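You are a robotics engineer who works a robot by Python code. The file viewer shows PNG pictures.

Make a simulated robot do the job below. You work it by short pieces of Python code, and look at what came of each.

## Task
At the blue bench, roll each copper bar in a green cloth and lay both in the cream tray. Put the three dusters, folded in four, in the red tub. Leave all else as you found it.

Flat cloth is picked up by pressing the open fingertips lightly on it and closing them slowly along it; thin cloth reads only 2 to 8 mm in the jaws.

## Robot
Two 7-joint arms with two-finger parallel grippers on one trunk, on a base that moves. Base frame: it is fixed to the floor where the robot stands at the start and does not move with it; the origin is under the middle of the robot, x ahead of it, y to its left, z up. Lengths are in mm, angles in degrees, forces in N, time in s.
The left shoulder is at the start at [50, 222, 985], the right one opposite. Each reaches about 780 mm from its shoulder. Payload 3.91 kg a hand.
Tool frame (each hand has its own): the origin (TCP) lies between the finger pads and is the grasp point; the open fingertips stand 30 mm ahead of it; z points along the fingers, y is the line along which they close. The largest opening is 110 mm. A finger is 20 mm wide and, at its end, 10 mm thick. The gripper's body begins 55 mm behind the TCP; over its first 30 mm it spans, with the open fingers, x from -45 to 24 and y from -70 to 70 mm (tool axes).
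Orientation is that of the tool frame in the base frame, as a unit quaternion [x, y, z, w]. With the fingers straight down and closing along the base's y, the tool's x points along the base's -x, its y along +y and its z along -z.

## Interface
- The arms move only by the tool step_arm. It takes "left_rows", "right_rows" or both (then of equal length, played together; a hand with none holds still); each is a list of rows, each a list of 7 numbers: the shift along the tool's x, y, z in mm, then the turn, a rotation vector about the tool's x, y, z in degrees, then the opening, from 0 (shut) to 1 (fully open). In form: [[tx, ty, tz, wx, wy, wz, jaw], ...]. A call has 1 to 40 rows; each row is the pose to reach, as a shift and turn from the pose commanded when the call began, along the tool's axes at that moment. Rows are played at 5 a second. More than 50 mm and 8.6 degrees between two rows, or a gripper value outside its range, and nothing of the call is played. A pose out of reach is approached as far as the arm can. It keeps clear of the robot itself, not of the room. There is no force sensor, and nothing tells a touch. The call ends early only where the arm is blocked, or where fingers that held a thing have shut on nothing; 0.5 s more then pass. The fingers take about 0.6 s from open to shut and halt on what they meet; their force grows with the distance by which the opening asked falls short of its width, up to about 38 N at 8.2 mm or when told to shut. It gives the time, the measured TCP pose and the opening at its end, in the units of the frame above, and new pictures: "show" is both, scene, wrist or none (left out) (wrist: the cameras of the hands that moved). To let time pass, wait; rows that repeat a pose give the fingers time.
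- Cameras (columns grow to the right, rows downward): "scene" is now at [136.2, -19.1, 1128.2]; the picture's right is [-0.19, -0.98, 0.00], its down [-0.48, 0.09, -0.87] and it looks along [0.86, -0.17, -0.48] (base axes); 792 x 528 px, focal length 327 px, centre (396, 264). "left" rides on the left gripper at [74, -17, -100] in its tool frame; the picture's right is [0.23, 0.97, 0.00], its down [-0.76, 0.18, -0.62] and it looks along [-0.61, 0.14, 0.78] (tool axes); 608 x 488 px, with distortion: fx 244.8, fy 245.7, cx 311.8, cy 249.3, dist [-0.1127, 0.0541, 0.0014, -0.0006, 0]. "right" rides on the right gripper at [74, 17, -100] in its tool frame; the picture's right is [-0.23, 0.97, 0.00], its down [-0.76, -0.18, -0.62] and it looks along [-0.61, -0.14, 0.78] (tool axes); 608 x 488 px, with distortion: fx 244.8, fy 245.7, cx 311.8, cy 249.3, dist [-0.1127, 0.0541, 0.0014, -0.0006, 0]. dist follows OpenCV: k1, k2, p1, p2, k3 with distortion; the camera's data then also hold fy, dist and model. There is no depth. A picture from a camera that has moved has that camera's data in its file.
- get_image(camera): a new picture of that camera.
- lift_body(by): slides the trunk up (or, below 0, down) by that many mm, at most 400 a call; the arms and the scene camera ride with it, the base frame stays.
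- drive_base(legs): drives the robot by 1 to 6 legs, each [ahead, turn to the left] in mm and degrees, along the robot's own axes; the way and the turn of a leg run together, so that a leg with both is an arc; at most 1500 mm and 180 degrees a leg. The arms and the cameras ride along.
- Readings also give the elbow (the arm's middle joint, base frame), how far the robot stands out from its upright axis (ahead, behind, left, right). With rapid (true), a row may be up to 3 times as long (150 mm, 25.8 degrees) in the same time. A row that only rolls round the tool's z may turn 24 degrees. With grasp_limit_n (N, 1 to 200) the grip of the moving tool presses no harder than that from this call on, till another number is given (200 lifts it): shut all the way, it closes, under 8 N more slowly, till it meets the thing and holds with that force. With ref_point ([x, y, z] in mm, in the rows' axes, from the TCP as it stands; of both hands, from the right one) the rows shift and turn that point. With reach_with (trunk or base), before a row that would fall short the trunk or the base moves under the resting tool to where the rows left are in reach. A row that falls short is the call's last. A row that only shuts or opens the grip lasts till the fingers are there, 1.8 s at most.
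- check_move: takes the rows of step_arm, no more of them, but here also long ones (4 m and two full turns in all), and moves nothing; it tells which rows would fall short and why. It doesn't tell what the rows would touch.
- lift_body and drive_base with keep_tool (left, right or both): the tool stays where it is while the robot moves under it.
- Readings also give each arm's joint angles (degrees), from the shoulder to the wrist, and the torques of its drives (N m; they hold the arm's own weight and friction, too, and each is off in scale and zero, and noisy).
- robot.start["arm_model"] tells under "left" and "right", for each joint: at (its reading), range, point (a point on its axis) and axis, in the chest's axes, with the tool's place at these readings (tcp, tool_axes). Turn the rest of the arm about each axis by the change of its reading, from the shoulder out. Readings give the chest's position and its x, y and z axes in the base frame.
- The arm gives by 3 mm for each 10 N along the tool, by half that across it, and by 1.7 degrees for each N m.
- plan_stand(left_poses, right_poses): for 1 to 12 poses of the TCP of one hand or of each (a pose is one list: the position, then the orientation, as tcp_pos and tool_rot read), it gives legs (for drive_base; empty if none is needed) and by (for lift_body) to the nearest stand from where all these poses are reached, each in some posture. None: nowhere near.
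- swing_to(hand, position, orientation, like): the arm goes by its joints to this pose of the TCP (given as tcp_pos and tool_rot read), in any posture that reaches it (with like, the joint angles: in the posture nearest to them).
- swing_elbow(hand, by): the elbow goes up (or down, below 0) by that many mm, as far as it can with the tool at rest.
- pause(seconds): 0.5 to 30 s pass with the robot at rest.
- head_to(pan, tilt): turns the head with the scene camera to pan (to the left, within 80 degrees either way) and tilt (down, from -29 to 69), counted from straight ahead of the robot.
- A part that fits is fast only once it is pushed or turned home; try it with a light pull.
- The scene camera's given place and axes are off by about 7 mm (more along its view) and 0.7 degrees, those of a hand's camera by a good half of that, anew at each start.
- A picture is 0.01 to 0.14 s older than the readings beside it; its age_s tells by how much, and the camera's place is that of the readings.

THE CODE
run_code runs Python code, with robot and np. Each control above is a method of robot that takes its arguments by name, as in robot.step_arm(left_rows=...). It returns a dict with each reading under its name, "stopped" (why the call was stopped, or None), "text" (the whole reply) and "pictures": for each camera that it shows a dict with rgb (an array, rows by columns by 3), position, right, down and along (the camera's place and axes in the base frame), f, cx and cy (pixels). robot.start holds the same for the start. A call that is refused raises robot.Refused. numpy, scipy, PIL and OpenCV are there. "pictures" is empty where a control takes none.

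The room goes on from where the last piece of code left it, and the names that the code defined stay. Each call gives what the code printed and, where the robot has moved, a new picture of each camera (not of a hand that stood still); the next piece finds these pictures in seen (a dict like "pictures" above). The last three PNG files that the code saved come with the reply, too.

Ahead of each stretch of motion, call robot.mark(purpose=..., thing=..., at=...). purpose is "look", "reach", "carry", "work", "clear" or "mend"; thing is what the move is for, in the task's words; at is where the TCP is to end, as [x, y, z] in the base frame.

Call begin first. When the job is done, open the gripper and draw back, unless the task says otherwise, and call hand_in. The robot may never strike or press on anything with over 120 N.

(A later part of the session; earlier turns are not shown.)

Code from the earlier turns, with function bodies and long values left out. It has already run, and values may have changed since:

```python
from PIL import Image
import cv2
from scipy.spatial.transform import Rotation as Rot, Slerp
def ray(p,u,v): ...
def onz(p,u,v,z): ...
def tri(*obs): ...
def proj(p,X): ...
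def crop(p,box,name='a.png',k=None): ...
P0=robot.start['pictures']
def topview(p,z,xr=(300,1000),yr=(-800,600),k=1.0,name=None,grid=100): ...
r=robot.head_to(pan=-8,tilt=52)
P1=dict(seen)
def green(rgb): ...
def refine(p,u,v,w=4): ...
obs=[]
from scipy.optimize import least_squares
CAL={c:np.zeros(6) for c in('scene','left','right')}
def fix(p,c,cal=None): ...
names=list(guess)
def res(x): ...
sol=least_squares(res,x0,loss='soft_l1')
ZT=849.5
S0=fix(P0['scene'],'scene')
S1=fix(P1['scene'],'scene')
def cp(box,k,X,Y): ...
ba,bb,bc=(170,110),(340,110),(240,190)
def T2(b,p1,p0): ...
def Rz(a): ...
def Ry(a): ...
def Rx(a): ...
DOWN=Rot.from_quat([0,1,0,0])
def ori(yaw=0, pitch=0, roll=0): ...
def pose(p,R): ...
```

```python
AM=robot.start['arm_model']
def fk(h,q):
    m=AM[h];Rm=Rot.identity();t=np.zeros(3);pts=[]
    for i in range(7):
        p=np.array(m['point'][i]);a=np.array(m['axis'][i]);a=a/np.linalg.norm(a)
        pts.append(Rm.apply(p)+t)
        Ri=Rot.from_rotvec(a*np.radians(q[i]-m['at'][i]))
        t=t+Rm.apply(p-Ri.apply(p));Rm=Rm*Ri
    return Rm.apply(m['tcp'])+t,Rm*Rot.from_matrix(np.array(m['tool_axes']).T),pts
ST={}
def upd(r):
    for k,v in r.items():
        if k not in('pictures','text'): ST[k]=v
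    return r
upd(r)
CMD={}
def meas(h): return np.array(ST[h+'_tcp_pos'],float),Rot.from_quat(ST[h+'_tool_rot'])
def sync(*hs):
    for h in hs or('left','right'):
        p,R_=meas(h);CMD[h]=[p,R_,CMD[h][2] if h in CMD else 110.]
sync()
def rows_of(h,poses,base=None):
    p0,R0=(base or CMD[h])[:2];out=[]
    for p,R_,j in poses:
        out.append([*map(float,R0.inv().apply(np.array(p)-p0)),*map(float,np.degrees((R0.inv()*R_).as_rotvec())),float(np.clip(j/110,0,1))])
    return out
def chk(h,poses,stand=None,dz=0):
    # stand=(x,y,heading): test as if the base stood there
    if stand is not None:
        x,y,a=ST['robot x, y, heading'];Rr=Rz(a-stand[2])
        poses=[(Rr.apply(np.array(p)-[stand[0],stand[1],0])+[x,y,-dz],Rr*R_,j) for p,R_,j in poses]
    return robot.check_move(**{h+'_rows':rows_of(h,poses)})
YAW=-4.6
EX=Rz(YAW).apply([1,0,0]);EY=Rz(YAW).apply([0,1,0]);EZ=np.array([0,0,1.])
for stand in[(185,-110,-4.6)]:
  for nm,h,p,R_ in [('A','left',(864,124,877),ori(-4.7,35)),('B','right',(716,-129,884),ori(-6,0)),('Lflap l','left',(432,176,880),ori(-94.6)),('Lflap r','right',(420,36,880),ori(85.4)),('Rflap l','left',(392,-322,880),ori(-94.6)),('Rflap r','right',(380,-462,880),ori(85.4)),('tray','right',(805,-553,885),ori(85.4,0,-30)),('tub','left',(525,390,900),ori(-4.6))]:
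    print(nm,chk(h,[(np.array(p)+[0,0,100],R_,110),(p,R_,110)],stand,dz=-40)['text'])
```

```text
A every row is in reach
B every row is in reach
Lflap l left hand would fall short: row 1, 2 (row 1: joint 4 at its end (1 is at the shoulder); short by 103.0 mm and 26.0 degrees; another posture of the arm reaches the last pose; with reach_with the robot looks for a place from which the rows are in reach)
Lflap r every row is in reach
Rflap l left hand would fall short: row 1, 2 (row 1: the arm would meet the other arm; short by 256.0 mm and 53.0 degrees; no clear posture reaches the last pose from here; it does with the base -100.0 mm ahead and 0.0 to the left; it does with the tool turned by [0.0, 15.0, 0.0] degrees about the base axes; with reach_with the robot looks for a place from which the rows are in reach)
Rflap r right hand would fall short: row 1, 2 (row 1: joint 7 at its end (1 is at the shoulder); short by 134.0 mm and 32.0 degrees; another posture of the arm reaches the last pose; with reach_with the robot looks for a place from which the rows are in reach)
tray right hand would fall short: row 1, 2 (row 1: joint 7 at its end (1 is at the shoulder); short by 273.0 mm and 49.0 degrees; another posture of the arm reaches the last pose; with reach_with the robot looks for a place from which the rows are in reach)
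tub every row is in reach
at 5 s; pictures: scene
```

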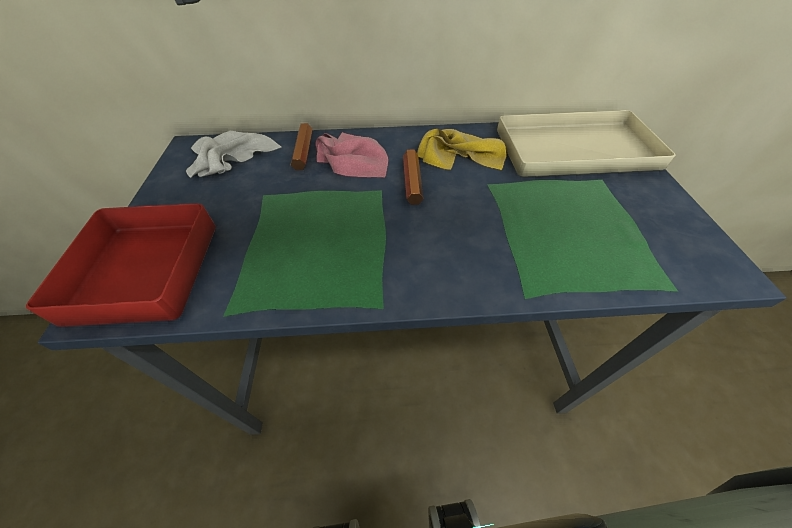

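```python
def ik(h,p,R_,stand,cz,q0=None,elb=None,w=0.02):
    Rb=Rz(stand[2]);pl=Rb.inv().apply(np.array(p,float)-[stand[0],stand[1],cz]);Rl=Rb.inv()*R_
    q0=np.array(q0 if q0 is not None else ST[h+'_joint angles'],float)
    rg=np.array(AM[h]['range'])
    def f(q):
        t,Rq,pts=fk(h,q)
        o=[t-pl,np.degrees((Rq*Rl.inv()).as_rotvec())*4]
        o.append((q-q0)*w if elb is None else np.r_[(pts[3][2]-elb)*.1,(q-q0)*.002])
        return np.concatenate(o)
    s=least_squares(f,np.clip(q0,rg[:,0]+2.1,rg[:,1]-2.1),bounds=(rg[:,0]+2,rg[:,1]-2))
    t,Rq,pts=fk(h,s.x)
    return s.x,np.linalg.norm(s.fun[:6]),Rb.apply(pts[3])+[stand[0],stand[1],cz]
stand=(170,-110,-4.6)
for nm,h,p,R_ in [('A','left',(862,124,876),ori(-4.7,38)),('Lflap l','left',(432,186,880),ori(-94.6)),('Rflap l','left',(392,-312,880),ori(-94.6)),('tub','left',(525,390,900),ori(-4.6)),('mid','left',(600,0,880),ori(-4.6)),('B','right',(716,-129,884),ori(-6,0)),('Lflap r','right',(420,26,880),ori(-94.6)),('Rflap r','right',(380,-472,880),ori(-94.6)),('tray','right',(805,-553,885),ori(-94.6,0,30)),('mid','right',(600,-230,880),ori(-4.6))]:
    for elb in(50,-60):
        q,e,E=ik(h,p,R_,stand,1175,elb=elb,q0=[60,50,-60,80]+ST[h+'_joint angles'][4:])
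        print(nm,h,elb,q,round(e,1),E)
```

```text
A left 50 [  97.1   25.5 -145.    58.9   95.8  -18.2   44.9] 0.3 [ 519.8  202.9 1192.4]
A left -60 [ 76.8  36.  -96.8  58.8  65.  -38.8  37.5] 0.0 [ 494.9  246.  1115. ]
Lflap l left 50 [-24.3 103.1 -10.4 140.8  68.9 -58.9 -31.7] 0.0 [ 304.9  393.8 1225. ]
Lflap l left -60 [ 116.9   93.5 -145.   140.8   66.5  -73.9  -38.5] 0.6 [ 263.1  404.2 1157.4]
Rflap l left 50 [  79.4  -21.  -102.8   86.6   80.5  -79.7   19.5] 5.6 [ 492.3  -38.3 1121. ]
Rflap l left -60 [ 73.5 -21.  -98.9  85.4  74.9 -85.8  18.1] 1.5 [ 485.6  -38.  1095.1]
tub left 50 [  8.5 101.6 -36.2  98.7  98.3 -61.5   2. ] 0.0 [ 270.   399.8 1225. ]
tub left -60 [ 137.7  102.2 -145.    98.8   79.8  -83.6    1.7] 0.3 [ 238.4  401.7 1125.6]
mid left 50 [ 103.6   30.8 -128.4  104.    95.   -57.1   67.7] 0.0 [ 507.1  225.2 1225. ]
mid left -60 [ 75.9  39.4 -92.2 104.   76.6 -81.9  65.8] 0.0 [ 486.   261.4 1115. ]
B right 50 [  96.9  -15.3 -145.    41.2  -37.8   62.5 -139.2] 0.6 [ 492.3 -269.1 1192.9]
B right -60 [  78.2   -6.   -89.2   40.7  -99.3   82.4 -131.4] 0.0 [ 492.9 -307.6 1115. ]
Lflap r right 50 [  93.5  -21.  -112.    92.5  -87.6   66.4   22.4] 1.3 [ 482.3 -233.6 1183.9]
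Lflap r right -60 [  78.5  -16.9 -102.2   92.2 -101.5   81.8   21.1] 0.0 [ 482.2 -252.3 1115. ]
Rflap r right 50 [   0.8  101.8  -34.9  138.  -108.4   58.7  -40.6] 0.0 [ 194.2 -629.5 1225. ]
Rflap r right -60 [ 120.9  102.  -145.   138.  -112.8   78.5  -48.7] 0.4 [ 143.6 -625.3 1134.9]
tray right 50 [  93.6   29.9 -145.    40.6  -39.6   31.4  -96. ] 0.7 [ 454.4 -494.5 1175. ]
tray right -60 [ 76.   37.  -88.4  40.  -94.   47.  -86. ] 0.0 [ 430.5 -517.7 1115. ]
mid right 50 [ 102.5   19.1 -127.1   95.1  -79.3   56.7 -111.1] 0.0 [ 476.9 -440.1 1225. ]
mid right -60 [  77.6   27.7  -93.5   95.1 -101.9   81.8 -111.4] 0.0 [ 457.7 -477.1 1115. ]
at 5 s; pictures: none, as the robot has not moved
```

```python
robot.mark(purpose="reach",thing="copper bars",at=[505,-35,1309])
r=upd(robot.drive_base(legs=[[113,-68.5],[113,63.8]]))
print(r['text']);sync()
S2=fix(r['pictures']['scene'],'scene')
topview(S2,850,(300,1050),(-800,600),1.1,'a.png');
```

```text
time_s: 11.1
left_tcp_pos: [502.3, -38.2, 1308.7]
left_tool_rot: [0.043, 0.999, 0.0, 0.0]
left_gripper_width: 110.2
left_joint angles: [147.5, 32.3, -104.5, 100.0, 140.0, -100.0, 65.8]
left_joint torques: [7.57, -0.62, 3.35, -3.68, 0.0, 0.03, 0.06]
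left_elbow: [397.0, 223.0, 1434.0]
right_tcp_pos: [486.9, -255.5, 1305.9]
right_tool_rot: [0.043, 0.999, 0.0, 0.0]
right_gripper_width: 110.2
right_joint angles: [148.6, 30.2, -106.7, 99.2, -38.9, 98.1, -115.0]
right_joint torques: [8.09, -0.54, 3.8, -4.06, 0.01, 0.05, 0.0]
right_elbow: [335.0, -495.0, 1440.0]
trunk travel left (down, up): [-457.0, 25.0]
robot x, y, heading: [168.5, -125.7, -4.9]
stands out: [370.0, 290.0, 430.0, 420.0]
chest position: [172.2, -124.0, 1215.2]
chest axes: [[0.9964, -0.0854, 0.0], [0.0854, 0.9964, -0.0003], [0.0001, 0.0003, 1.0]]
head pan, tilt: [-8.0, 52.0]
at 11 s; pictures: scene, right, left, a.png
```

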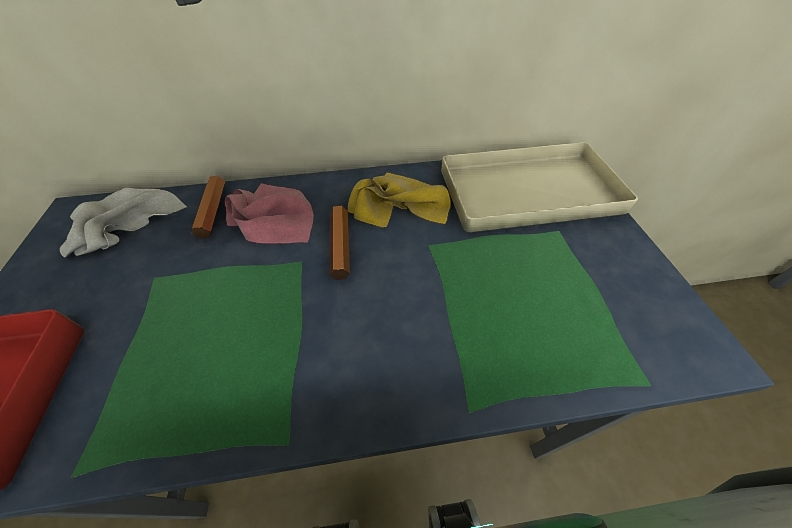

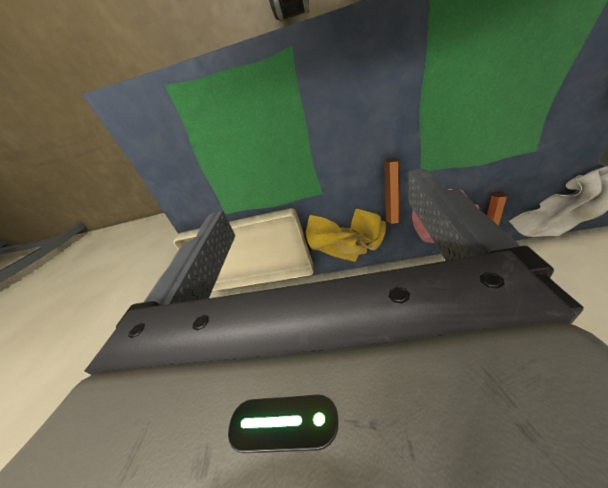

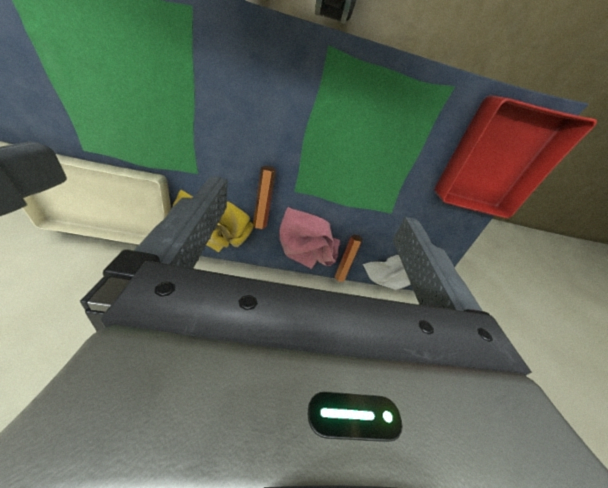

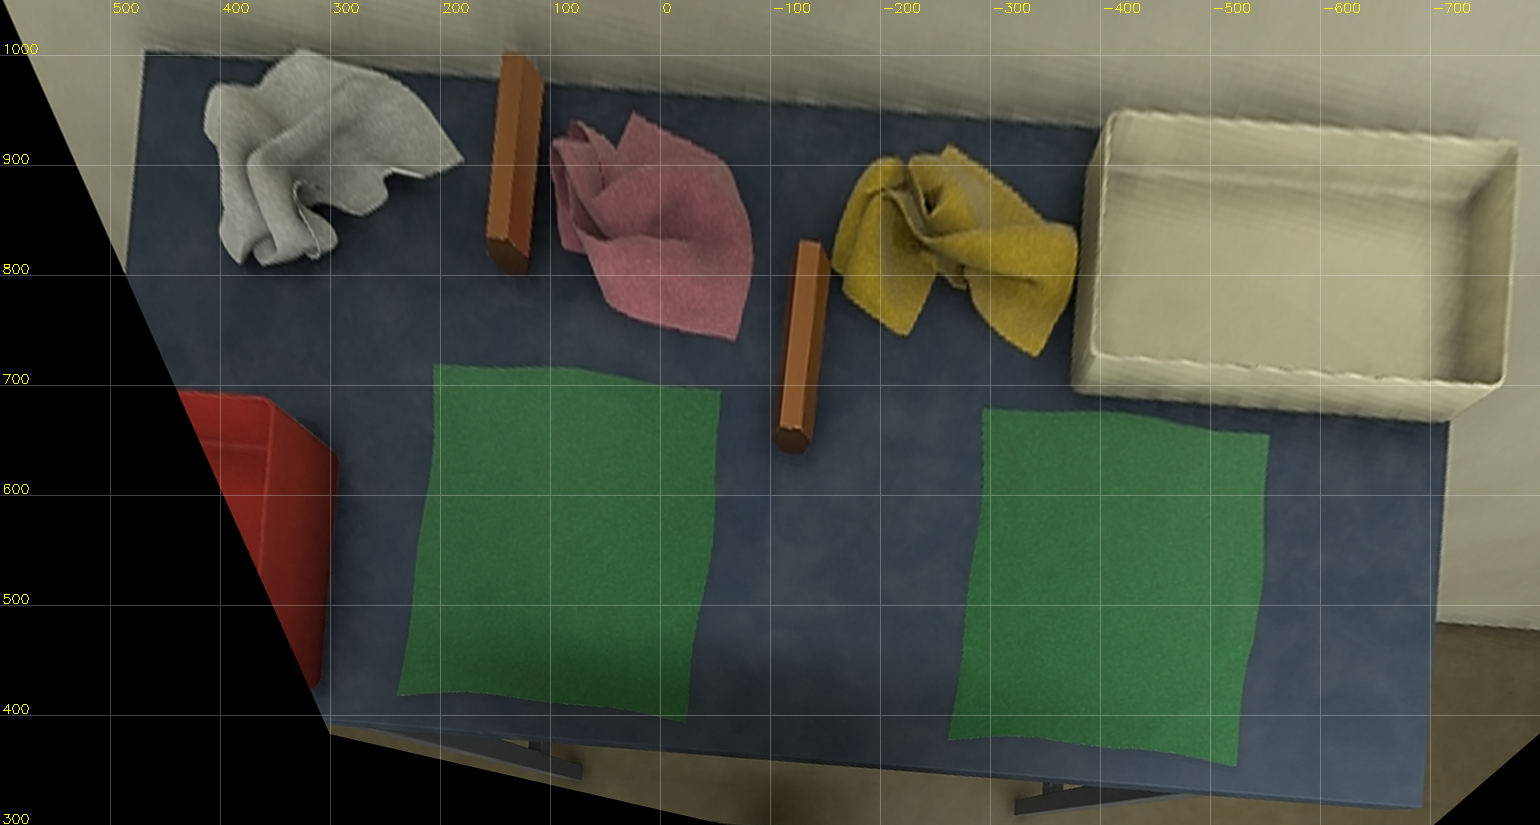

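```python
P2=dict(seen)
pts={n:np.r_[sol.x[19+2*i:21+2*i],850.4] for i,n in enumerate(names)}
for c,ns in[('scene',names),('left',['Lnl','Lnr','Lfl','Lfr','Rnl','Rfl']),('right',['Lfl','Lfr','Rnl','Rnr','Rfl'])]:
    for n in ns:
        uv=proj(fix(P2[c],c),pts[n])[0];q=refine(P2[c],*uv)
        print(c,n,uv,q-uv)
        if np.hypot(*(q-uv))<2.5: obs.append((c,P2[c],n,q))
sol=least_squares(res,sol.x,loss='soft_l1');cov=np.linalg.inv(sol.jac.T@sol.jac)
print(np.round(sol.x[:18],2).reshape(3,6).tolist(),sol.x[18],np.sqrt(cov[18,18]))
for i,c in enumerate(CAL): CAL[c]=sol.x[6*i:6*i+6].copy()
pts={n:np.r_[sol.x[19+2*i:21+2*i],sol.x[18]] for i,n in enumerate(names)};print(pts)
S0,S1,S2=[fix(P['scene'],'scene') for P in(P0,P1,P2)]
for n,p in [('A near top',cp(ba,8,1010,397)),('A far top',cp(ba,8,1074,106)),('B near top',cp(bb,8,603,668)),('B far',cp(bb,8,567,316))]: print(n,onz(S1,*p,sol.x[18]+29))

from scipy.interpolate import CubicSpline, PchipInterpolator
def flow(start,way,v=40,w=7.0,ease=True,n=None):
    # smooth path through poses (p,R,jaw); v mm and w degrees per row at most
    W=[tuple(start)]+[tuple(x) for x in way]
    Pp=np.array([np.array(x[0],float) for x in W]);J=np.array([x[2] for x in W],float)
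    d=np.array([max(np.linalg.norm(Pp[i+1]-Pp[i])/v,np.degrees((W[i][1].inv()*W[i+1][1]).magnitude())/w,.3) for i in range(len(W)-1)])
    s=np.r_[0,np.cumsum(d)]
    fp=PchipInterpolator(s,Pp) if len(W)>2 else (lambda t:Pp[0]+np.outer(np.atleast_1d(t)/s[-1],Pp[1]-Pp[0]))
    sl=Slerp(s,Rot.concatenate([x[1] for x in W]))
    N=n or int(np.ceil(s[-1]))+(2 if ease and s[-1]>2 else 0)
    while True:
        wt=np.ones(N)
        if ease and N>=5: wt[0]=.5;wt[-1]=.3;wt[-2]=.7
        t=np.clip(np.cumsum(wt)/wt.sum()*s[-1],0,s[-1])
        out=[(np.array(p),sl(tt),float(np.interp(tt,s,J))) for p,tt in zip(fp(t),t)]
        A=[W[0]]+out
        if all(np.linalg.norm(np.array(a[0])-b[0])<=min(49,v*1.25) and np.degrees((a[1].inv()*b[1]).magnitude())<8.5 for a,b in zip(A,A[1:])): return out
        N+=1
def both(wl,wr,**k):
    a=flow(CMD['left'],wl,**k);b=flow(CMD['right'],wr,**k);k['n']=max(len(a),len(b))
    return flow(CMD['left'],wl,**k),flow(CMD['right'],wr,**k)
def play(left=None,right=None,quiet=False,**kw):
    H={h:list(x) for h,x in(('left',left),('right',right)) if x}
    n=max(map(len,H.values()))
    for h in H: H[h]+= [H[h][-1]]*(n-len(H[h]))
    nc=int(np.ceil(n/40));m=int(np.ceil(n/nc))
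    for i in range(0,n,m):
        r=upd(robot.step_arm(**{h+'_rows':rows_of(h,H[h][i:i+m]) for h in H},**kw))
        for h in H: CMD[h]=list(H[h][i:i+m][-1])
        if r['stopped'] or 'short' in r['text']:
            print('STOP',r['text']);sync(*H);raise RuntimeError('stopped')
    if not quiet: stat(*H)
    return r
def stat(*hs):
    for h in hs or('left','right'):
        p,R_=meas(h);print(h,'t',ST['time_s'],'tcp',p,'err',p-CMD[h][0],np.degrees((R_*CMD[h][1].inv()).as_rotvec()),'w',ST[h+'_gripper_width'],'q',np.round(ST[h+'_joint angles']).astype(int).tolist(),'chest z',ST['chest position'][2])
def tip(t,R_,j,d=30): return (np.array(t,float)-R_.apply([0,0,d]),R_,j)
def pic(c):
    return fix(robot.get_image(camera=c)['pictures'][c],c)
for pit in(30,35,40,45):
    RA=ori(-4.7,pit)
    print(pit,chk('left',[tip((830,127,960),RA,48),tip((882,123,860),RA,48)])['text'])
for pit in(0,10,20):
    RB=ori(-6.2,pit)
    print(pit,chk('right',[tip((716,-129,960),RB,48),tip((716,-129,855),RB,48)])['text'])
```

```text
scene Lnl [ 72.2 477.2] [-1.6  0. ]
scene Lnr [288.9 444.5] [-0.2 -0.3]
scene Lfl [153.9 278.2] [-0.2 -0.6]
scene Lfr [302.  261.7] [ 0.  -0.5]
scene Rnl [468.2 412.8] [ 0.4 -0.5]
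scene Rnr [649.9 385.7] [ 0.5 -0.6]
scene Rfl [427.6 245.6] [ 0.3 -0.7]
scene Rfr [558.9 231.7] [-0.4 -1.5]
left Lnl [454.1  86.4] [ 0.3 -0.1]
left Lnr [328.2  45. ] [-0.2 -0.2]
left Lfl [390.8 212.8] [0.  0.1]
left Lfr [294. 191.] [0.  0.2]
left Rnl [191.9   5.3] [-0.5 -0.2]
left Rfl [197.8 173.2] [-0.5  0.2]
right Lfl [535.8 150. ] [0.3 0.4]
right Lfr [420.  172.1] [ 0. -0.]
right Rnl [291.7  44.6] [-0.2  0.4]
right Rnr [164.   84.2] [0.2 0.4]
right Rfl [322.9 192.9] [-0.6  0.3]
[[1.29, 1.54, -0.04, -0.03, -0.44, 0.4], [-0.97, 0.21, -3.7, -0.22, -0.1, -0.03], [1.43, 3.32, 3.15, -0.05, -0.46, -0.28]] 849.7390650707467 1.0168644948159828
{'Lnl': array([418.9, 235.8, 849.7]), 'Lnr': array([394.9, -24.9, 849.7]), 'Lfl': array([719.2, 203.6, 849.7]), 'Lfr': array([695.1, -57.1, 849.7]), 'Rnl': array([ 378.8, -262.5,  849.7]), 'Rnr': array([ 354.6, -524.1,  849.7]), 'Rfl': array([ 679.1, -294.1,  849.7]), 'Rfr': array([ 656. , -555.9,  849.7])}
A near top [798.5 128.5 878.7]
A far top [958.8 115.2 878.7]
B near top [ 639.3 -121.3  878.7]
B far [ 797.4 -138.7  878.7]
30 every row is in reach
35 every row is in reach
40 every row is in reach
45 every row is in reach
0 every row is in reach
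10 every row is in reach
20 every row is in reach
at 11 s; pictures: scene
```

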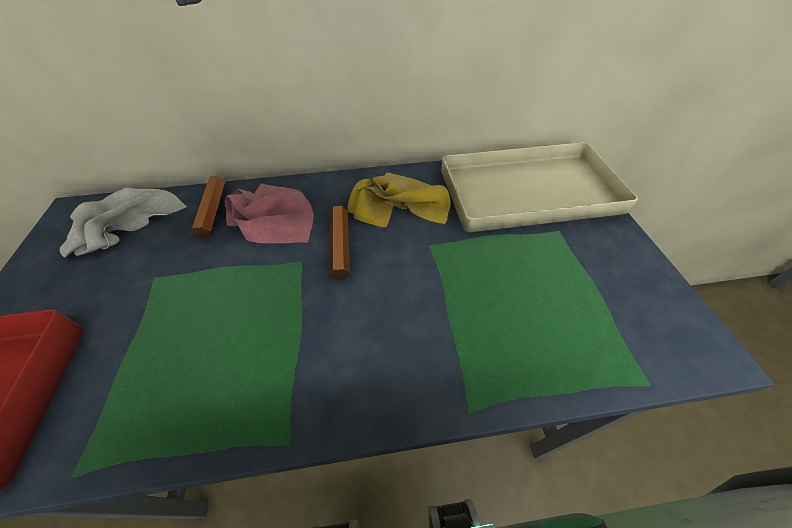

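```python
ZT=849.0
def stand_now(): return (ST['chest position'][0],ST['chest position'][1],ST['robot x, y, heading'][2])
RA=ori(-4.7,33);RB=ori(-6.2,20)
pre=tip((670,-135,1020),RB,110)
q,e,E=ik('right',pre[0],RB,stand_now(),1215,q0=[85,10,-100,70,90,-60,50],elb=-20);print(q,e,E)
robot.mark(purpose="reach",thing="copper bar",at=list(map(float,pre[0])))
try:
    r=upd(robot.swing_to(hand='right',position=list(map(float,pre[0])),orientation=list(RB.as_quat()),like=list(map(float,q))))
    sync();stat();print(r['stopped'])
except robot.Refused as e: print('refused',e)
```

```text
[ 85.6   8.  -82.5  87.4  65.6 -92.9  78.5] 8.116484311282685e-05 [ 497.  -396.5 1195. ]
left t 16.1 tcp [ 502.4  -38.3 1308.5] err [0. 0. 0.] [0. 0. 0.] w 110.2 q [147, 32, -105, 101, 140, -99, 66] chest z 1219.3
right t 16.1 tcp [ 660.3 -133.9 1047.7] err [0. 0. 0.] [0. 0. 0.] w 110.2 q [84, 8, -81, 87, 64, -94, 78] chest z 1219.3
None
at 16 s; pictures: scene, right
```

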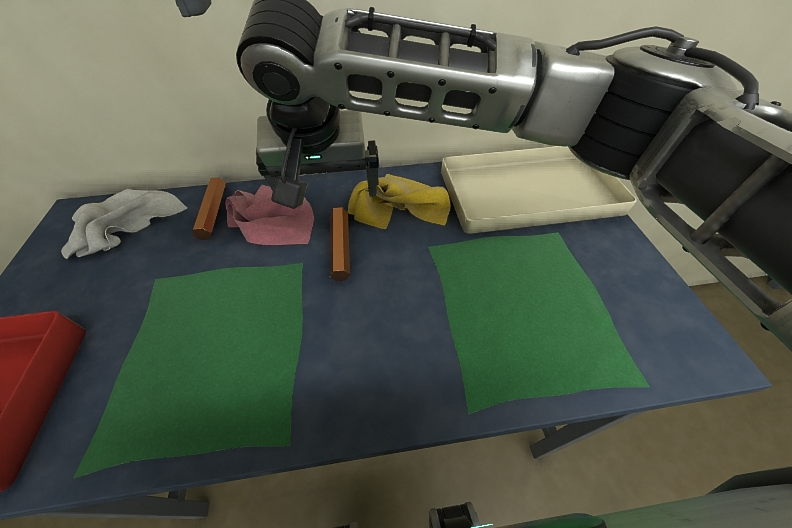

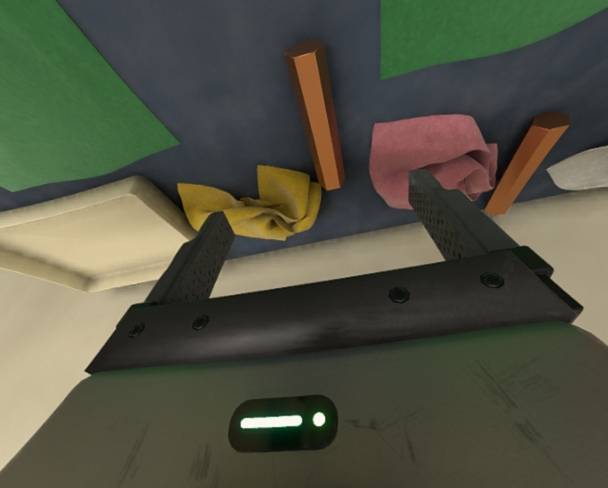

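```python
P3=dict(seen)
A=np.array([878.6,121.9,ZT+15]);B=np.array([718.3,-130,ZT+15])
def gtip(C,R_,pit,low=3.):
    zt=ZT+low+10*np.sin(np.radians(abs(pit)));a=R_.apply([0,0,1]);return C+a*((C[2]-zt)/-a[2])
tA=gtip(A,RA,33);tB=gtip(B,RB,20)
aA=RA.apply([0,0,1]);aB=RB.apply([0,0,1])
l,r_=both([tip((740,100,1020),ori(-4.7,25),60),tip(tA-aA*60,RA,48)],[tip(tB-aB*55,RB,56)])
print(len(l))
robot.mark(purpose="reach",thing="copper bars",at=list(map(float,l[-1][0])))
r=play(l,r_)
def draw_bar(p,C,yaw,name=None,im=None,L=160,af=30,col=(0,255,255),k=2):
    if im is None: im=cv2.resize(p['rgb'],None,fx=k,fy=k,interpolation=cv2.INTER_CUBIC)
    ax=Rz(yaw).apply([1,0,0]);sd=Rz(yaw).apply([0,1,0]);a=af/np.sqrt(3)
    for e in(-L/2,L/2):
        V=[C+ax*e+a*(np.cos(t)*sd+np.sin(t)*EZ) for t in np.radians(np.arange(0,420,60))]
        cv2.polylines(im,[((proj(p,V)+.5)*k).astype(np.int32)],False,col,1)
    if name: Image.fromarray(im).save(name)
    return im
draw_bar(pic('left'),A,-4.7,'a.png');draw_bar(pic('right'),B,-6.2,'b.png');
```

```text
16
left t 19.7 tcp [833.8 124.6 932.2] err [-0.2 -1.  -0.7] [ 0.2  0.1 -0.1] w 47.5 q [93, 39, -123, 68, 81, -35, 42] chest z 1218.7
right t 19.7 tcp [ 692.5 -127.   936.1] err [-0.   0.2  0.8] [-0.1  0.2  0. ] w 55.4 q [74, 3, -88, 73, 56, -80, 74] chest z 1218.7
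at 20 s; pictures: scene, right, left, a.png, b.png
```

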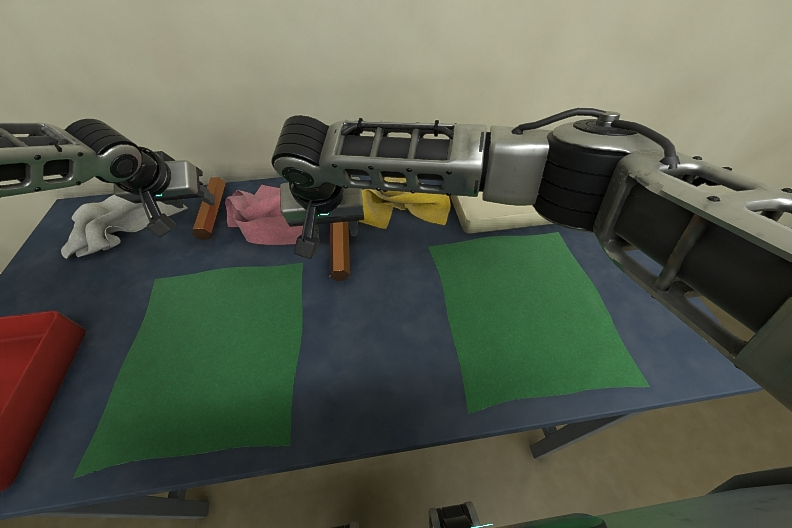

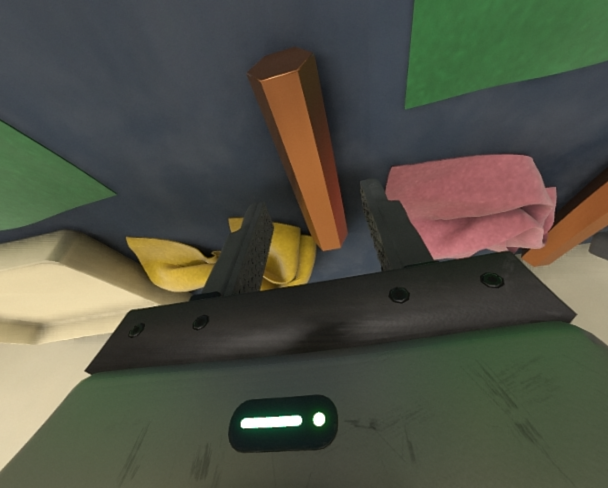

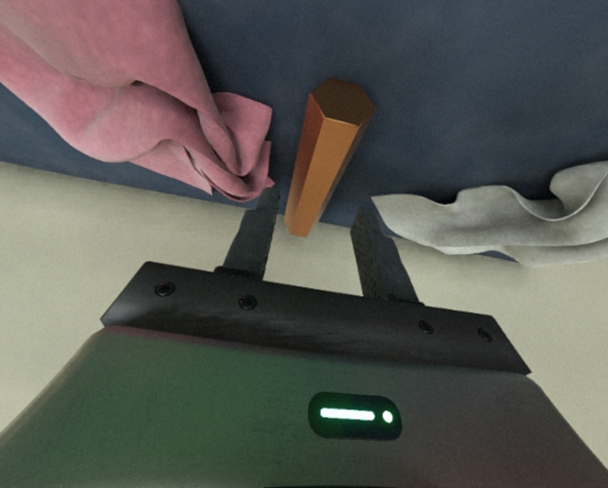

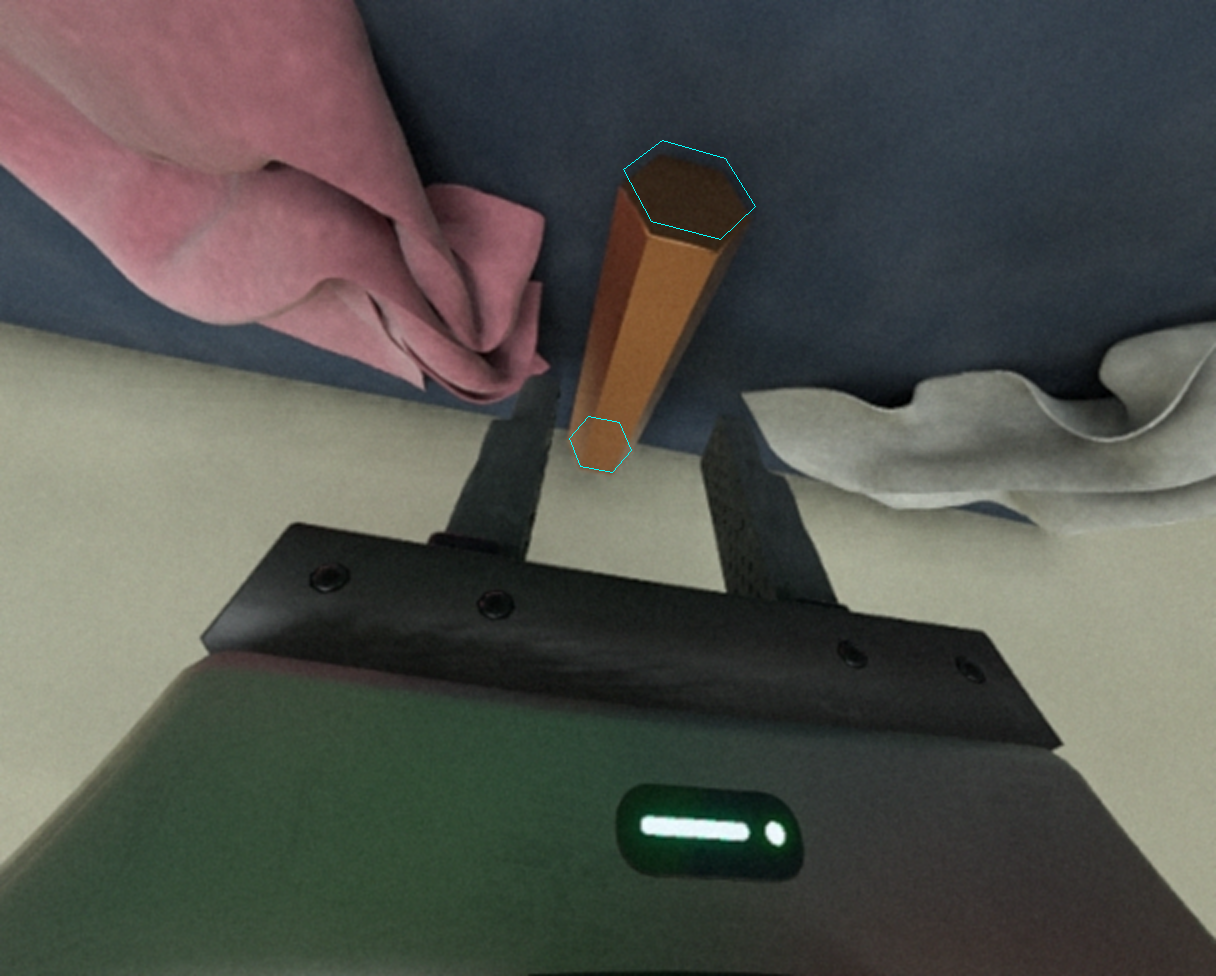

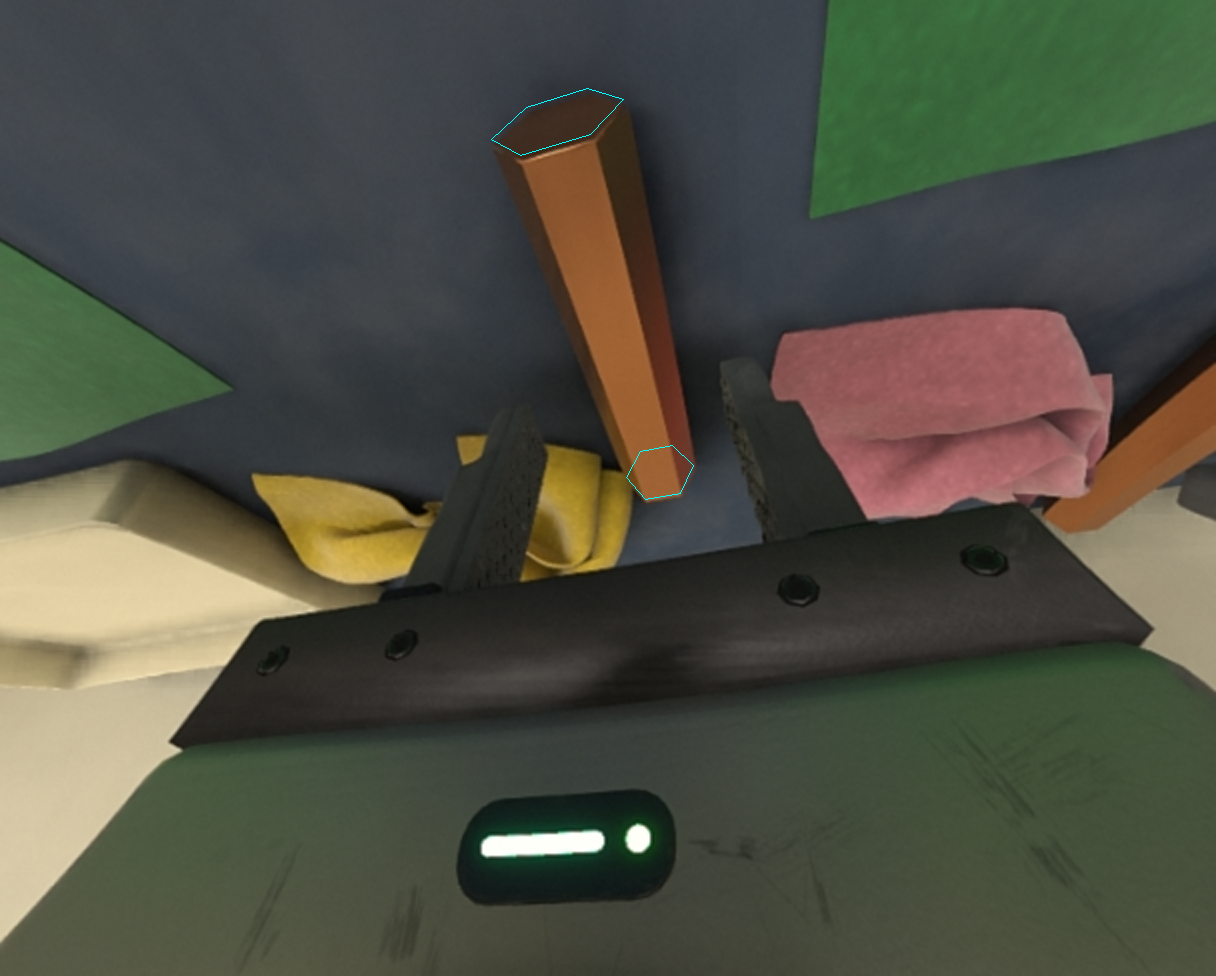

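```python
P4=dict(seen);L4=fix(P4['left'],'left');R4=fix(P4['right'],'right')
print([onz(L4,*uv,852) for uv in[(272,108),(270,142),(275,183)]])
A=A+[3,0,0];B=B+[1.5,0,0]
tA=gtip(A,RA,33,3.5);tB=gtip(B,RB,20,3.5)
l,r_=both([tip(tA,RA,47)],[tip(tB,RB,50)],v=20)
robot.mark(purpose="reach",thing="copper bars",at=list(map(float,l[-1][0])))
r=play(l,r_)
r=play([tip(tA,RA,0)],[tip(tB,RB,0)])
```

```text
[array([826.4,  88.3, 852. ]), array([856.6,  85.6, 852. ]), array([909.3,  87.6, 852. ])]
left t 21.4 tcp [868.4 122.4 883.1] err [-0.8 -0.5 -0. ] [ 0.1  0.1 -0.2] w 47.5 q [81, 29, -116, 46, 91, -32, 26] chest z 1218.7
right t 21.4 tcp [ 711.6 -129.2  884.2] err [-0.9  0.   0.1] [-0.2 -0.2 -0.1] w 49.7 q [70, 0, -90, 62, 53, -73, 69] chest z 1218.7
left t 22.3 tcp [868.4 121.7 883.2] err [-0.8 -1.2  0.1] [ 0.   0.1 -0.2] w 35.6 q [81, 29, -116, 46, 91, -32, 25] chest z 1218.6
right t 22.3 tcp [ 711.9 -129.6  884.1] err [-0.6 -0.4 -0. ] [-0.4 -0.2  0.1] w 35.6 q [70, 0, -90, 62, 53, -73, 69] chest z 1218.6
at 22 s; pictures: scene, right, left
```

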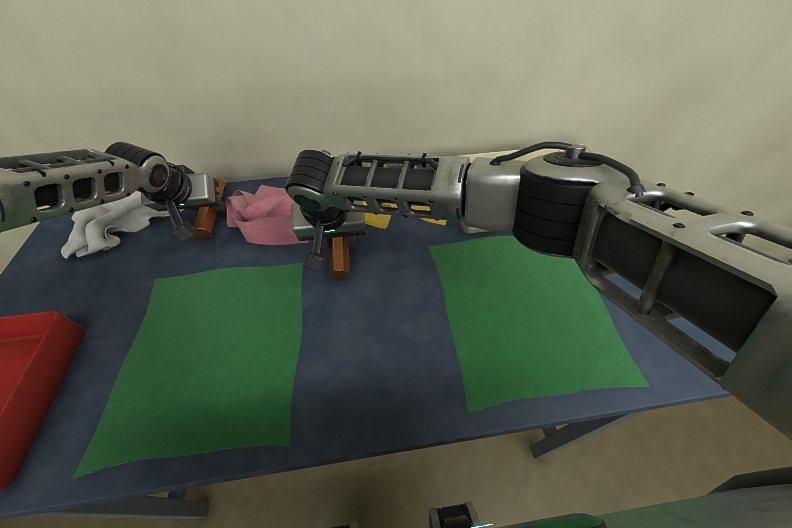

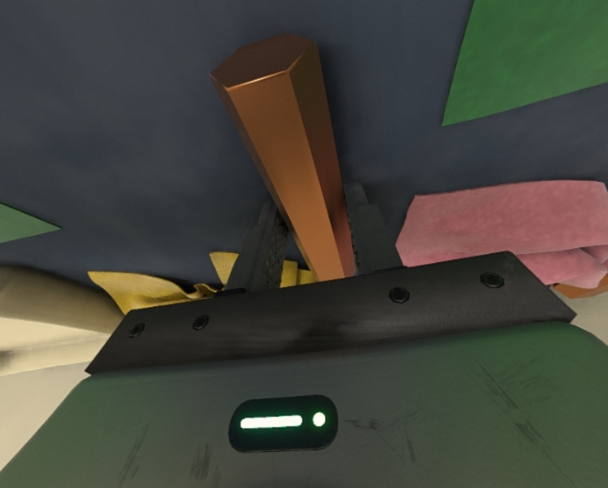

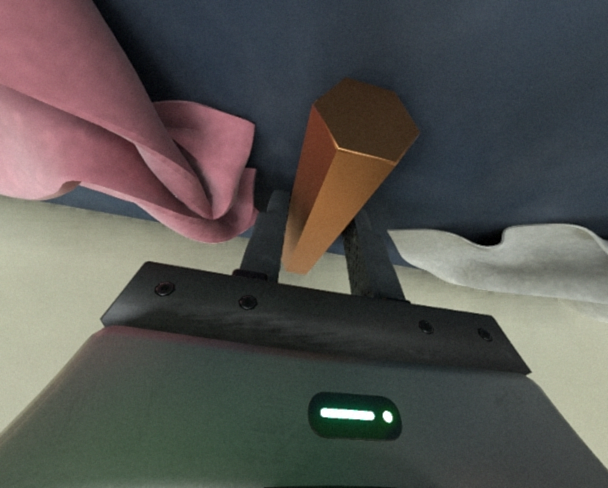

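```python
CY=-5.6;CX_=Rz(CY).apply([1,0,0]);CY_=Rz(CY).apply([0,1,0])
A2=np.array([510.5,95.2,A[2]+1.5]);B2=np.array([470.2,-403.6,B[2]+1.5])
RA2=ori(CY-90,33);RB2=ori(CY+90,20)
tA2=A2+(RA2*RA.inv()).apply(tA-A);tB2=B2+(RB2*RB.inv()).apply(tB-B)
l,r_=both([tip(tA+[-8,0,55],RA,0),tip((700,110,955),ori(-45,33),0),tip(tA2+[0,0,45],RA2,0),tip(tA2,RA2,0)],
          [tip(tB+[0,0,55],RB,0),tip((600,-260,955),ori(35,20),0),tip(tB2+[0,0,45],RB2,0),tip(tB2,RB2,0)],v=32,w=6.5)
print(len(l),robot.check_move(left_rows=rows_of('left',l),right_rows=rows_of('right',r_))['text'])
robot.mark(purpose="carry",thing="copper bars",at=list(map(float,l[-1][0])))
r=play(l,r_)
```

```text
20 every row is in reach
left t 27.3 tcp [511.4 107.7 884.6] err [-0.3  0.2 -0. ] [ 0.1 -0.1  0.1] w 35.6 q [87, 78, -124, 115, 110, -41, -74] chest z 1219.5
right t 27.3 tcp [ 469.7 -411.3  886.2] err [ 0.2 -0.4  0.6] [-0.2 -0.1 -0. ] w 35.6 q [62, 77, -92, 120, 85, -54, -50] chest z 1219.5
at 27 s; pictures: scene, right, left
```

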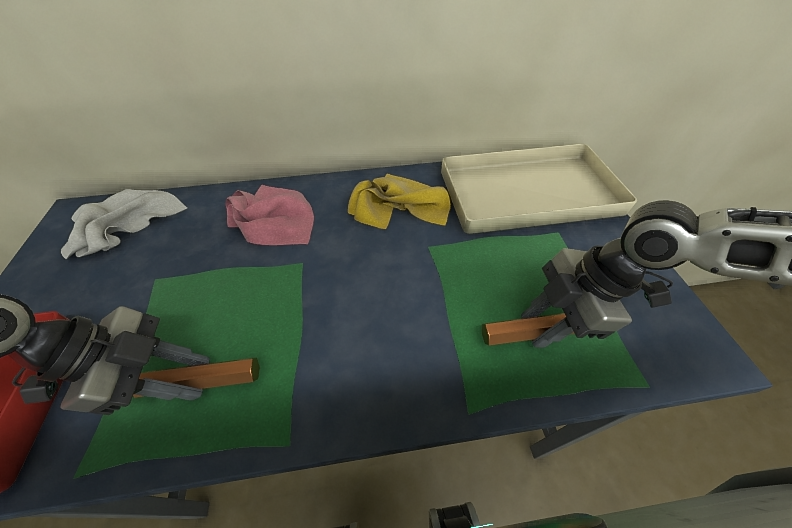

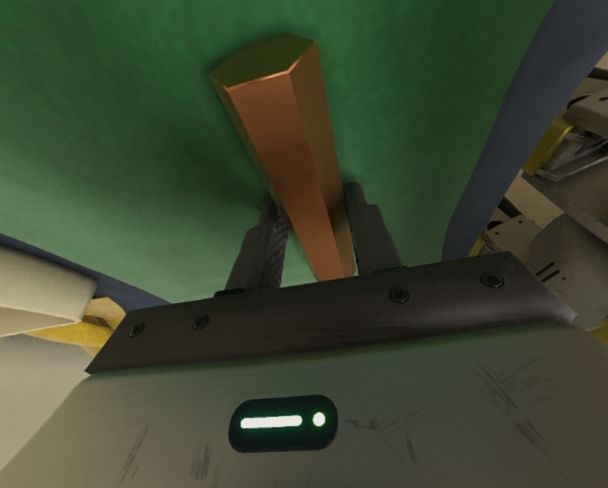

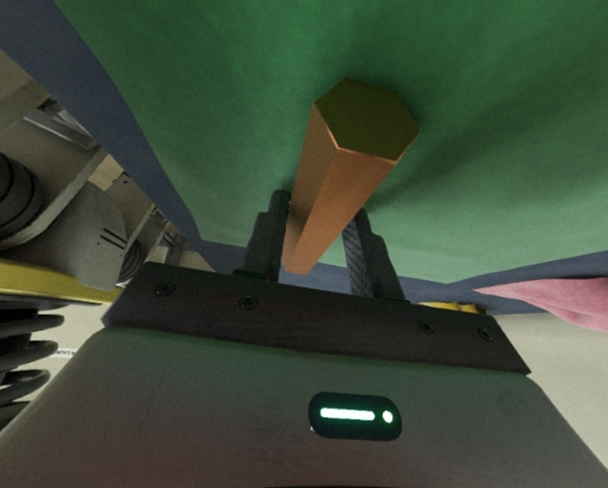

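```python
def edge_pt(p,C,d,z=850,rng=(-140,-60),fn=green,thr=None):
    s=np.arange(rng[0],rng[1],.5);X=np.array([np.r_[C[:2],z]+d*t for t in s]);uv=proj(p,X).astype(np.float32)
    g=cv2.remap(fn(p['rgb']),uv[:,0][None],uv[:,1][None],cv2.INTER_LINEAR)[0]
    thr=thr or (g.min()+g.max())/2
    return s[np.argmax(g>thr)]
S2=fix(P2['scene'],'scene')
for nm,C in(('L',A2),('R',B2)):
    print(nm,[(o,edge_pt(S2,C+CY_*o,CX_)) for o in(120,75,0,-75,-120)],[(o,edge_pt(S2,C+CX_*o,CY_,rng=(-160,-100)),-edge_pt(S2,C+CX_*o,-CY_,rng=(-160,-100))) for o in(-80,0,80,180)])
for nm,C in(('L',A2),('R',B2)):
  for pl,pr in((0,0),(10,10)):
    c=np.r_[C[:2],849]-CX_*72
    wl=[tip(c+CY_*75+[0,0,70],ori(CY-90,pl),34),tip(c+CY_*75,ori(CY-90,pl),34),tip(c+CY_*75+CX_*90+[0,0,40],ori(CY-90,pl),34)]
    wr=[tip(c-CY_*75+[0,0,70],ori(CY+90,pr),34),tip(c-CY_*75,ori(CY+90,pr),34),tip(c-CY_*75+CX_*90+[0,0,40],ori(CY+90,pr),34)]
    print(nm,pl,robot.check_move(left_rows=rows_of('left',wl),right_rows=rows_of('right',wr))['text'])
```

```text
L [(120, np.float64(-102.5)), (75, np.float64(-96.0)), (0, np.float64(-97.0)), (-75, np.float64(-97.5)), (-120, np.float64(-102.5))] [(-80, np.float64(-130.5), np.float64(129.0)), (0, np.float64(-133.0), np.float64(126.0)), (80, np.float64(-138.0), np.float64(122.5)), (180, np.float64(-133.5), np.float64(126.5))]
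R [(120, np.float64(-103.0)), (75, np.float64(-95.5)), (0, np.float64(-97.0)), (-75, np.float64(-97.0)), (-120, np.float64(-102.0))] [(-80, np.float64(-131.0), np.float64(129.0)), (0, np.float64(-133.5), np.float64(126.5)), (80, np.float64(-139.0), np.float64(123.0)), (180, np.float64(-133.0), np.float64(127.5))]
L 0 every row is in reach
L 10 every row is in reach
R 0 every row is in reach
R 10 every row is in reach
at 27 s; pictures: scene
```

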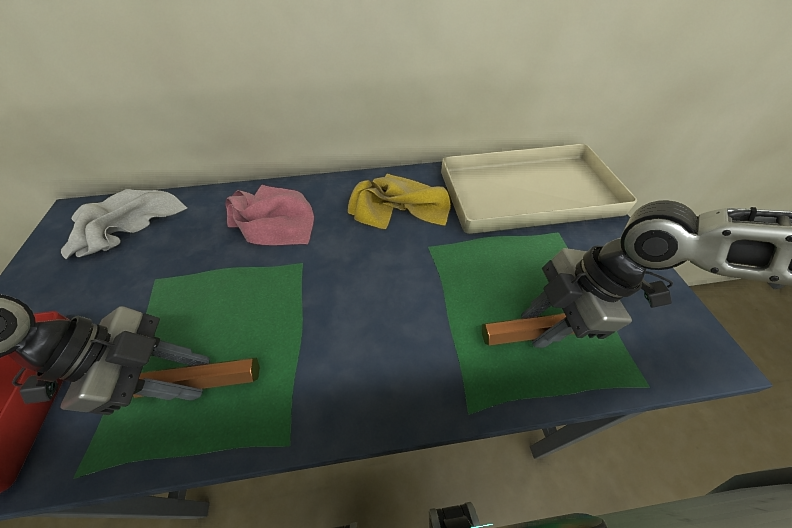

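```python
robot.mark(purpose="clear",thing="copper bars",at=list(map(float,CMD['left'][0]+[0,0,50])))
r=play([tip(tA2,RA2,48)],[tip(tB2,RB2,48)],quiet=True)
RL=ori(CY-90);RR=ori(CY+90)
c=np.r_[A2[:2],0]-CX_*69.5
gl=c+CY_*72;gr=c-CY_*72
l,r_=both([tip(tA2+[0,15,45],RA2,48),tip(gl+[0,0,900],ori(CY-90,5),34),tip(gl+[0,0,855],RL,34)],
          [tip(tB2+[0,-5,50],RB2,48),tip((450,-180,935),ori(CY+90,10),40),tip(gr+[0,0,890],RR,34),tip(gr+[0,0,855],RR,34)],v=40)
print(len(l),robot.check_move(left_rows=rows_of('left',l),right_rows=rows_of('right',r_))['text'])
robot.mark(purpose="reach",thing="green cloth",at=list(map(float,l[-1][0])))
r=play(l,r_)
```

```text
16 every row is in reach
left t 32.4 tcp [448.6 173.6 885.4] err [ 0.2 -0.   0.4] [-0.2  0.   0.1] w 34.6 q [85, 86, -122, 134, 63, -65, -37] chest z 1219.1
right t 32.4 tcp [433.5  30.2 885.2] err [-0.8 -0.1  0.2] [0.  0.2 0.1] w 35.6 q [68, -19, -101, 82, 70, -84, 15] chest z 1219.1
at 32 s; pictures: scene, right, left
```

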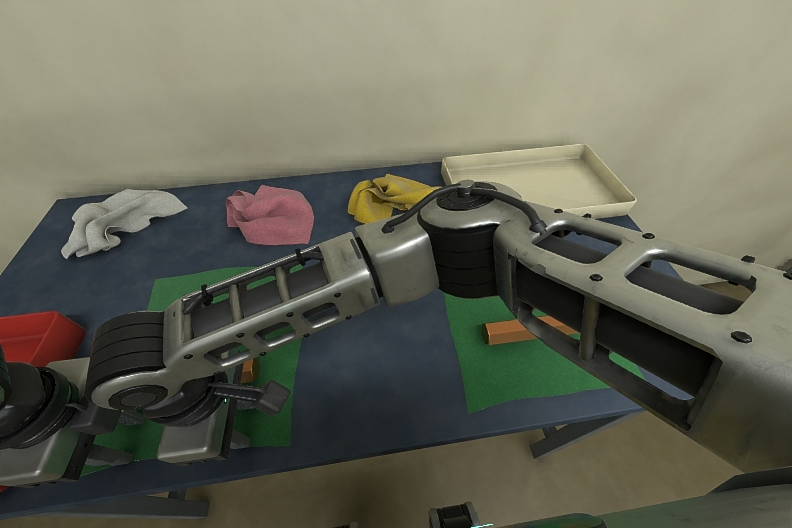

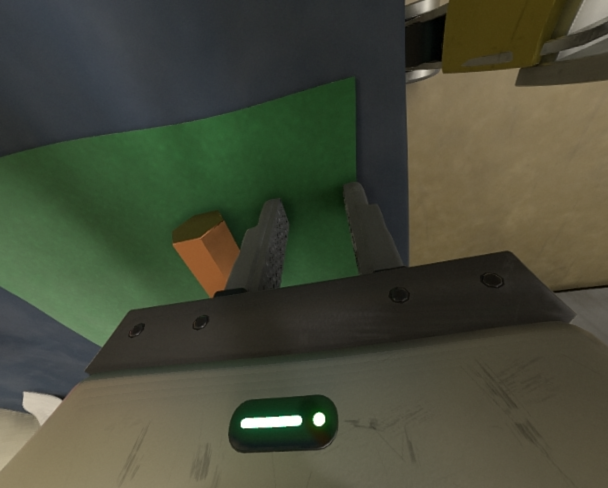

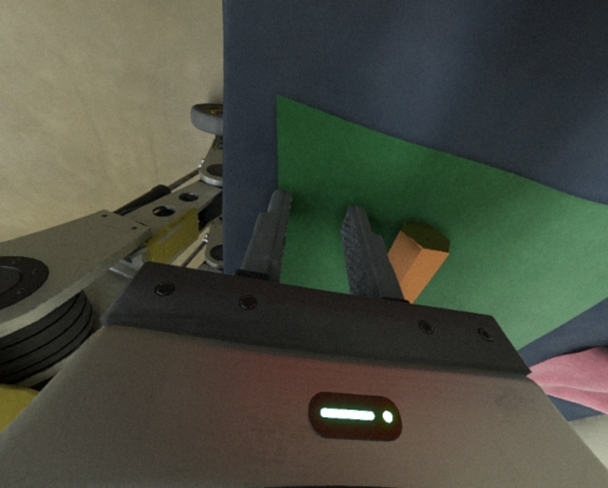

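```python
P5=dict(seen)
gl=gl+CX_*2;gr=gr+CX_*2
robot.mark(purpose="reach",thing="green cloth",at=list(map(float,gl+[0,0,878])))
print(ST['left_joint torques'],ST['right_joint torques'])
r=play([tip(gl+[0,0,851],RL,34),tip(gl+[0,0,848],RL,34)],[tip(gr+[0,0,851],RR,34),tip(gr+[0,0,848],RR,34)])
print(ST['left_joint torques'],ST['right_joint torques'])
```

```text
[4.58, 0.9, 3.82, 1.78, 0.04, 0.08, -0.01] [9.09, -4.13, 5.52, 1.74, 0.0, 0.02, 0.0]
left t 33.7 tcp [450.5 172.4 881.5] err [ 0.2 -1.   3.5] [0.1 0.1 0. ] w 33.8 q [84, 85, -122, 133, 62, -64, -36] chest z 1219.1
right t 33.7 tcp [435.3  30.2 881.7] err [-1.   0.1  3.7] [ 0.2 -0.   0.1] w 32.0 q [67, -19, -101, 82, 69, -84, 15] chest z 1219.1
[3.06, 0.79, 2.01, 1.58, -0.03, 0.46, 0.09] [7.61, -2.88, 2.48, 0.67, -0.46, 0.16, 0.06]
at 34 s; pictures: scene, right, left
```

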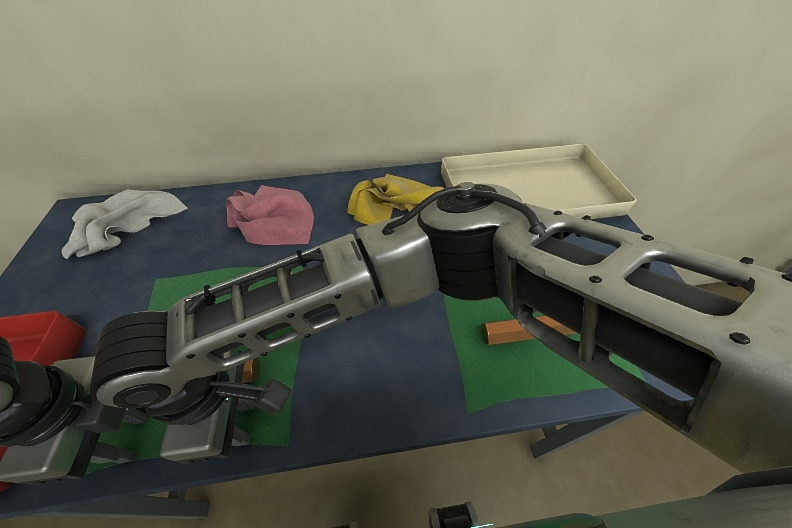

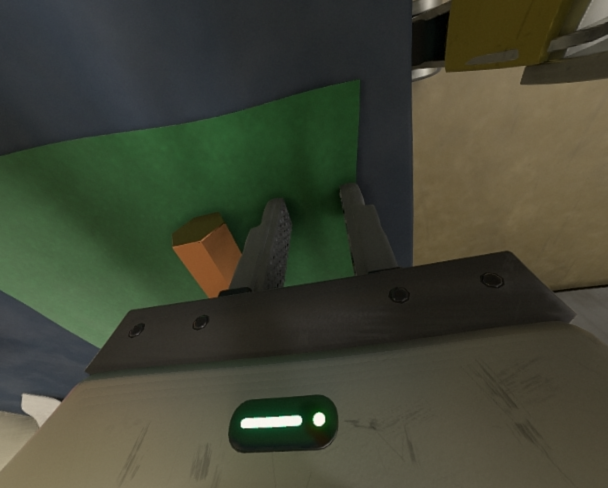

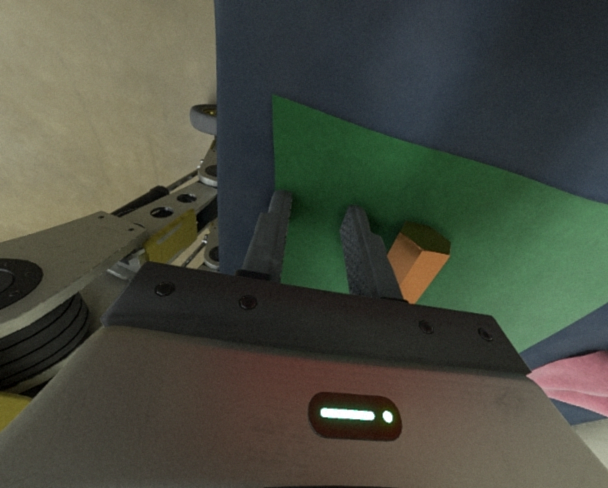

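```python
ZT=850.0;ZC=851.5
js=[30,25,20,15,10,5,0]
robot.mark(purpose="reach",thing="green cloth",at=list(map(float,gl+CX_*15+[0,0,880])))
r=play([tip(gl+CX_*min(15,(34-j)/2)+[0,0,850],RL,j) for j in js+[0]],[tip(gr+CX_*min(15,(34-j)/2)+[0,0,850],RR,j) for j in js+[0]])
crop(pic('left'),(200,80,480,320),'a.png',3);crop(pic('right'),(160,60,440,300),'b.png',3)
```

```text
left t 35.7 tcp [465.1 171.5 881.8] err [-0.2 -0.5  1.8] [ 0.   0.  -0.1] w 2.2 q [85, 83, -120, 131, 64, -64, -37] chest z 1219.1
right t 35.7 tcp [449.8  28.5 881.9] err [-1.4 -0.2  1.9] [0.  0.  0.1] w 2.2 q [68, -19, -101, 80, 70, -83, 12] chest z 1219.1
at 36 s; pictures: scene, right, left, a.png, b.png
```

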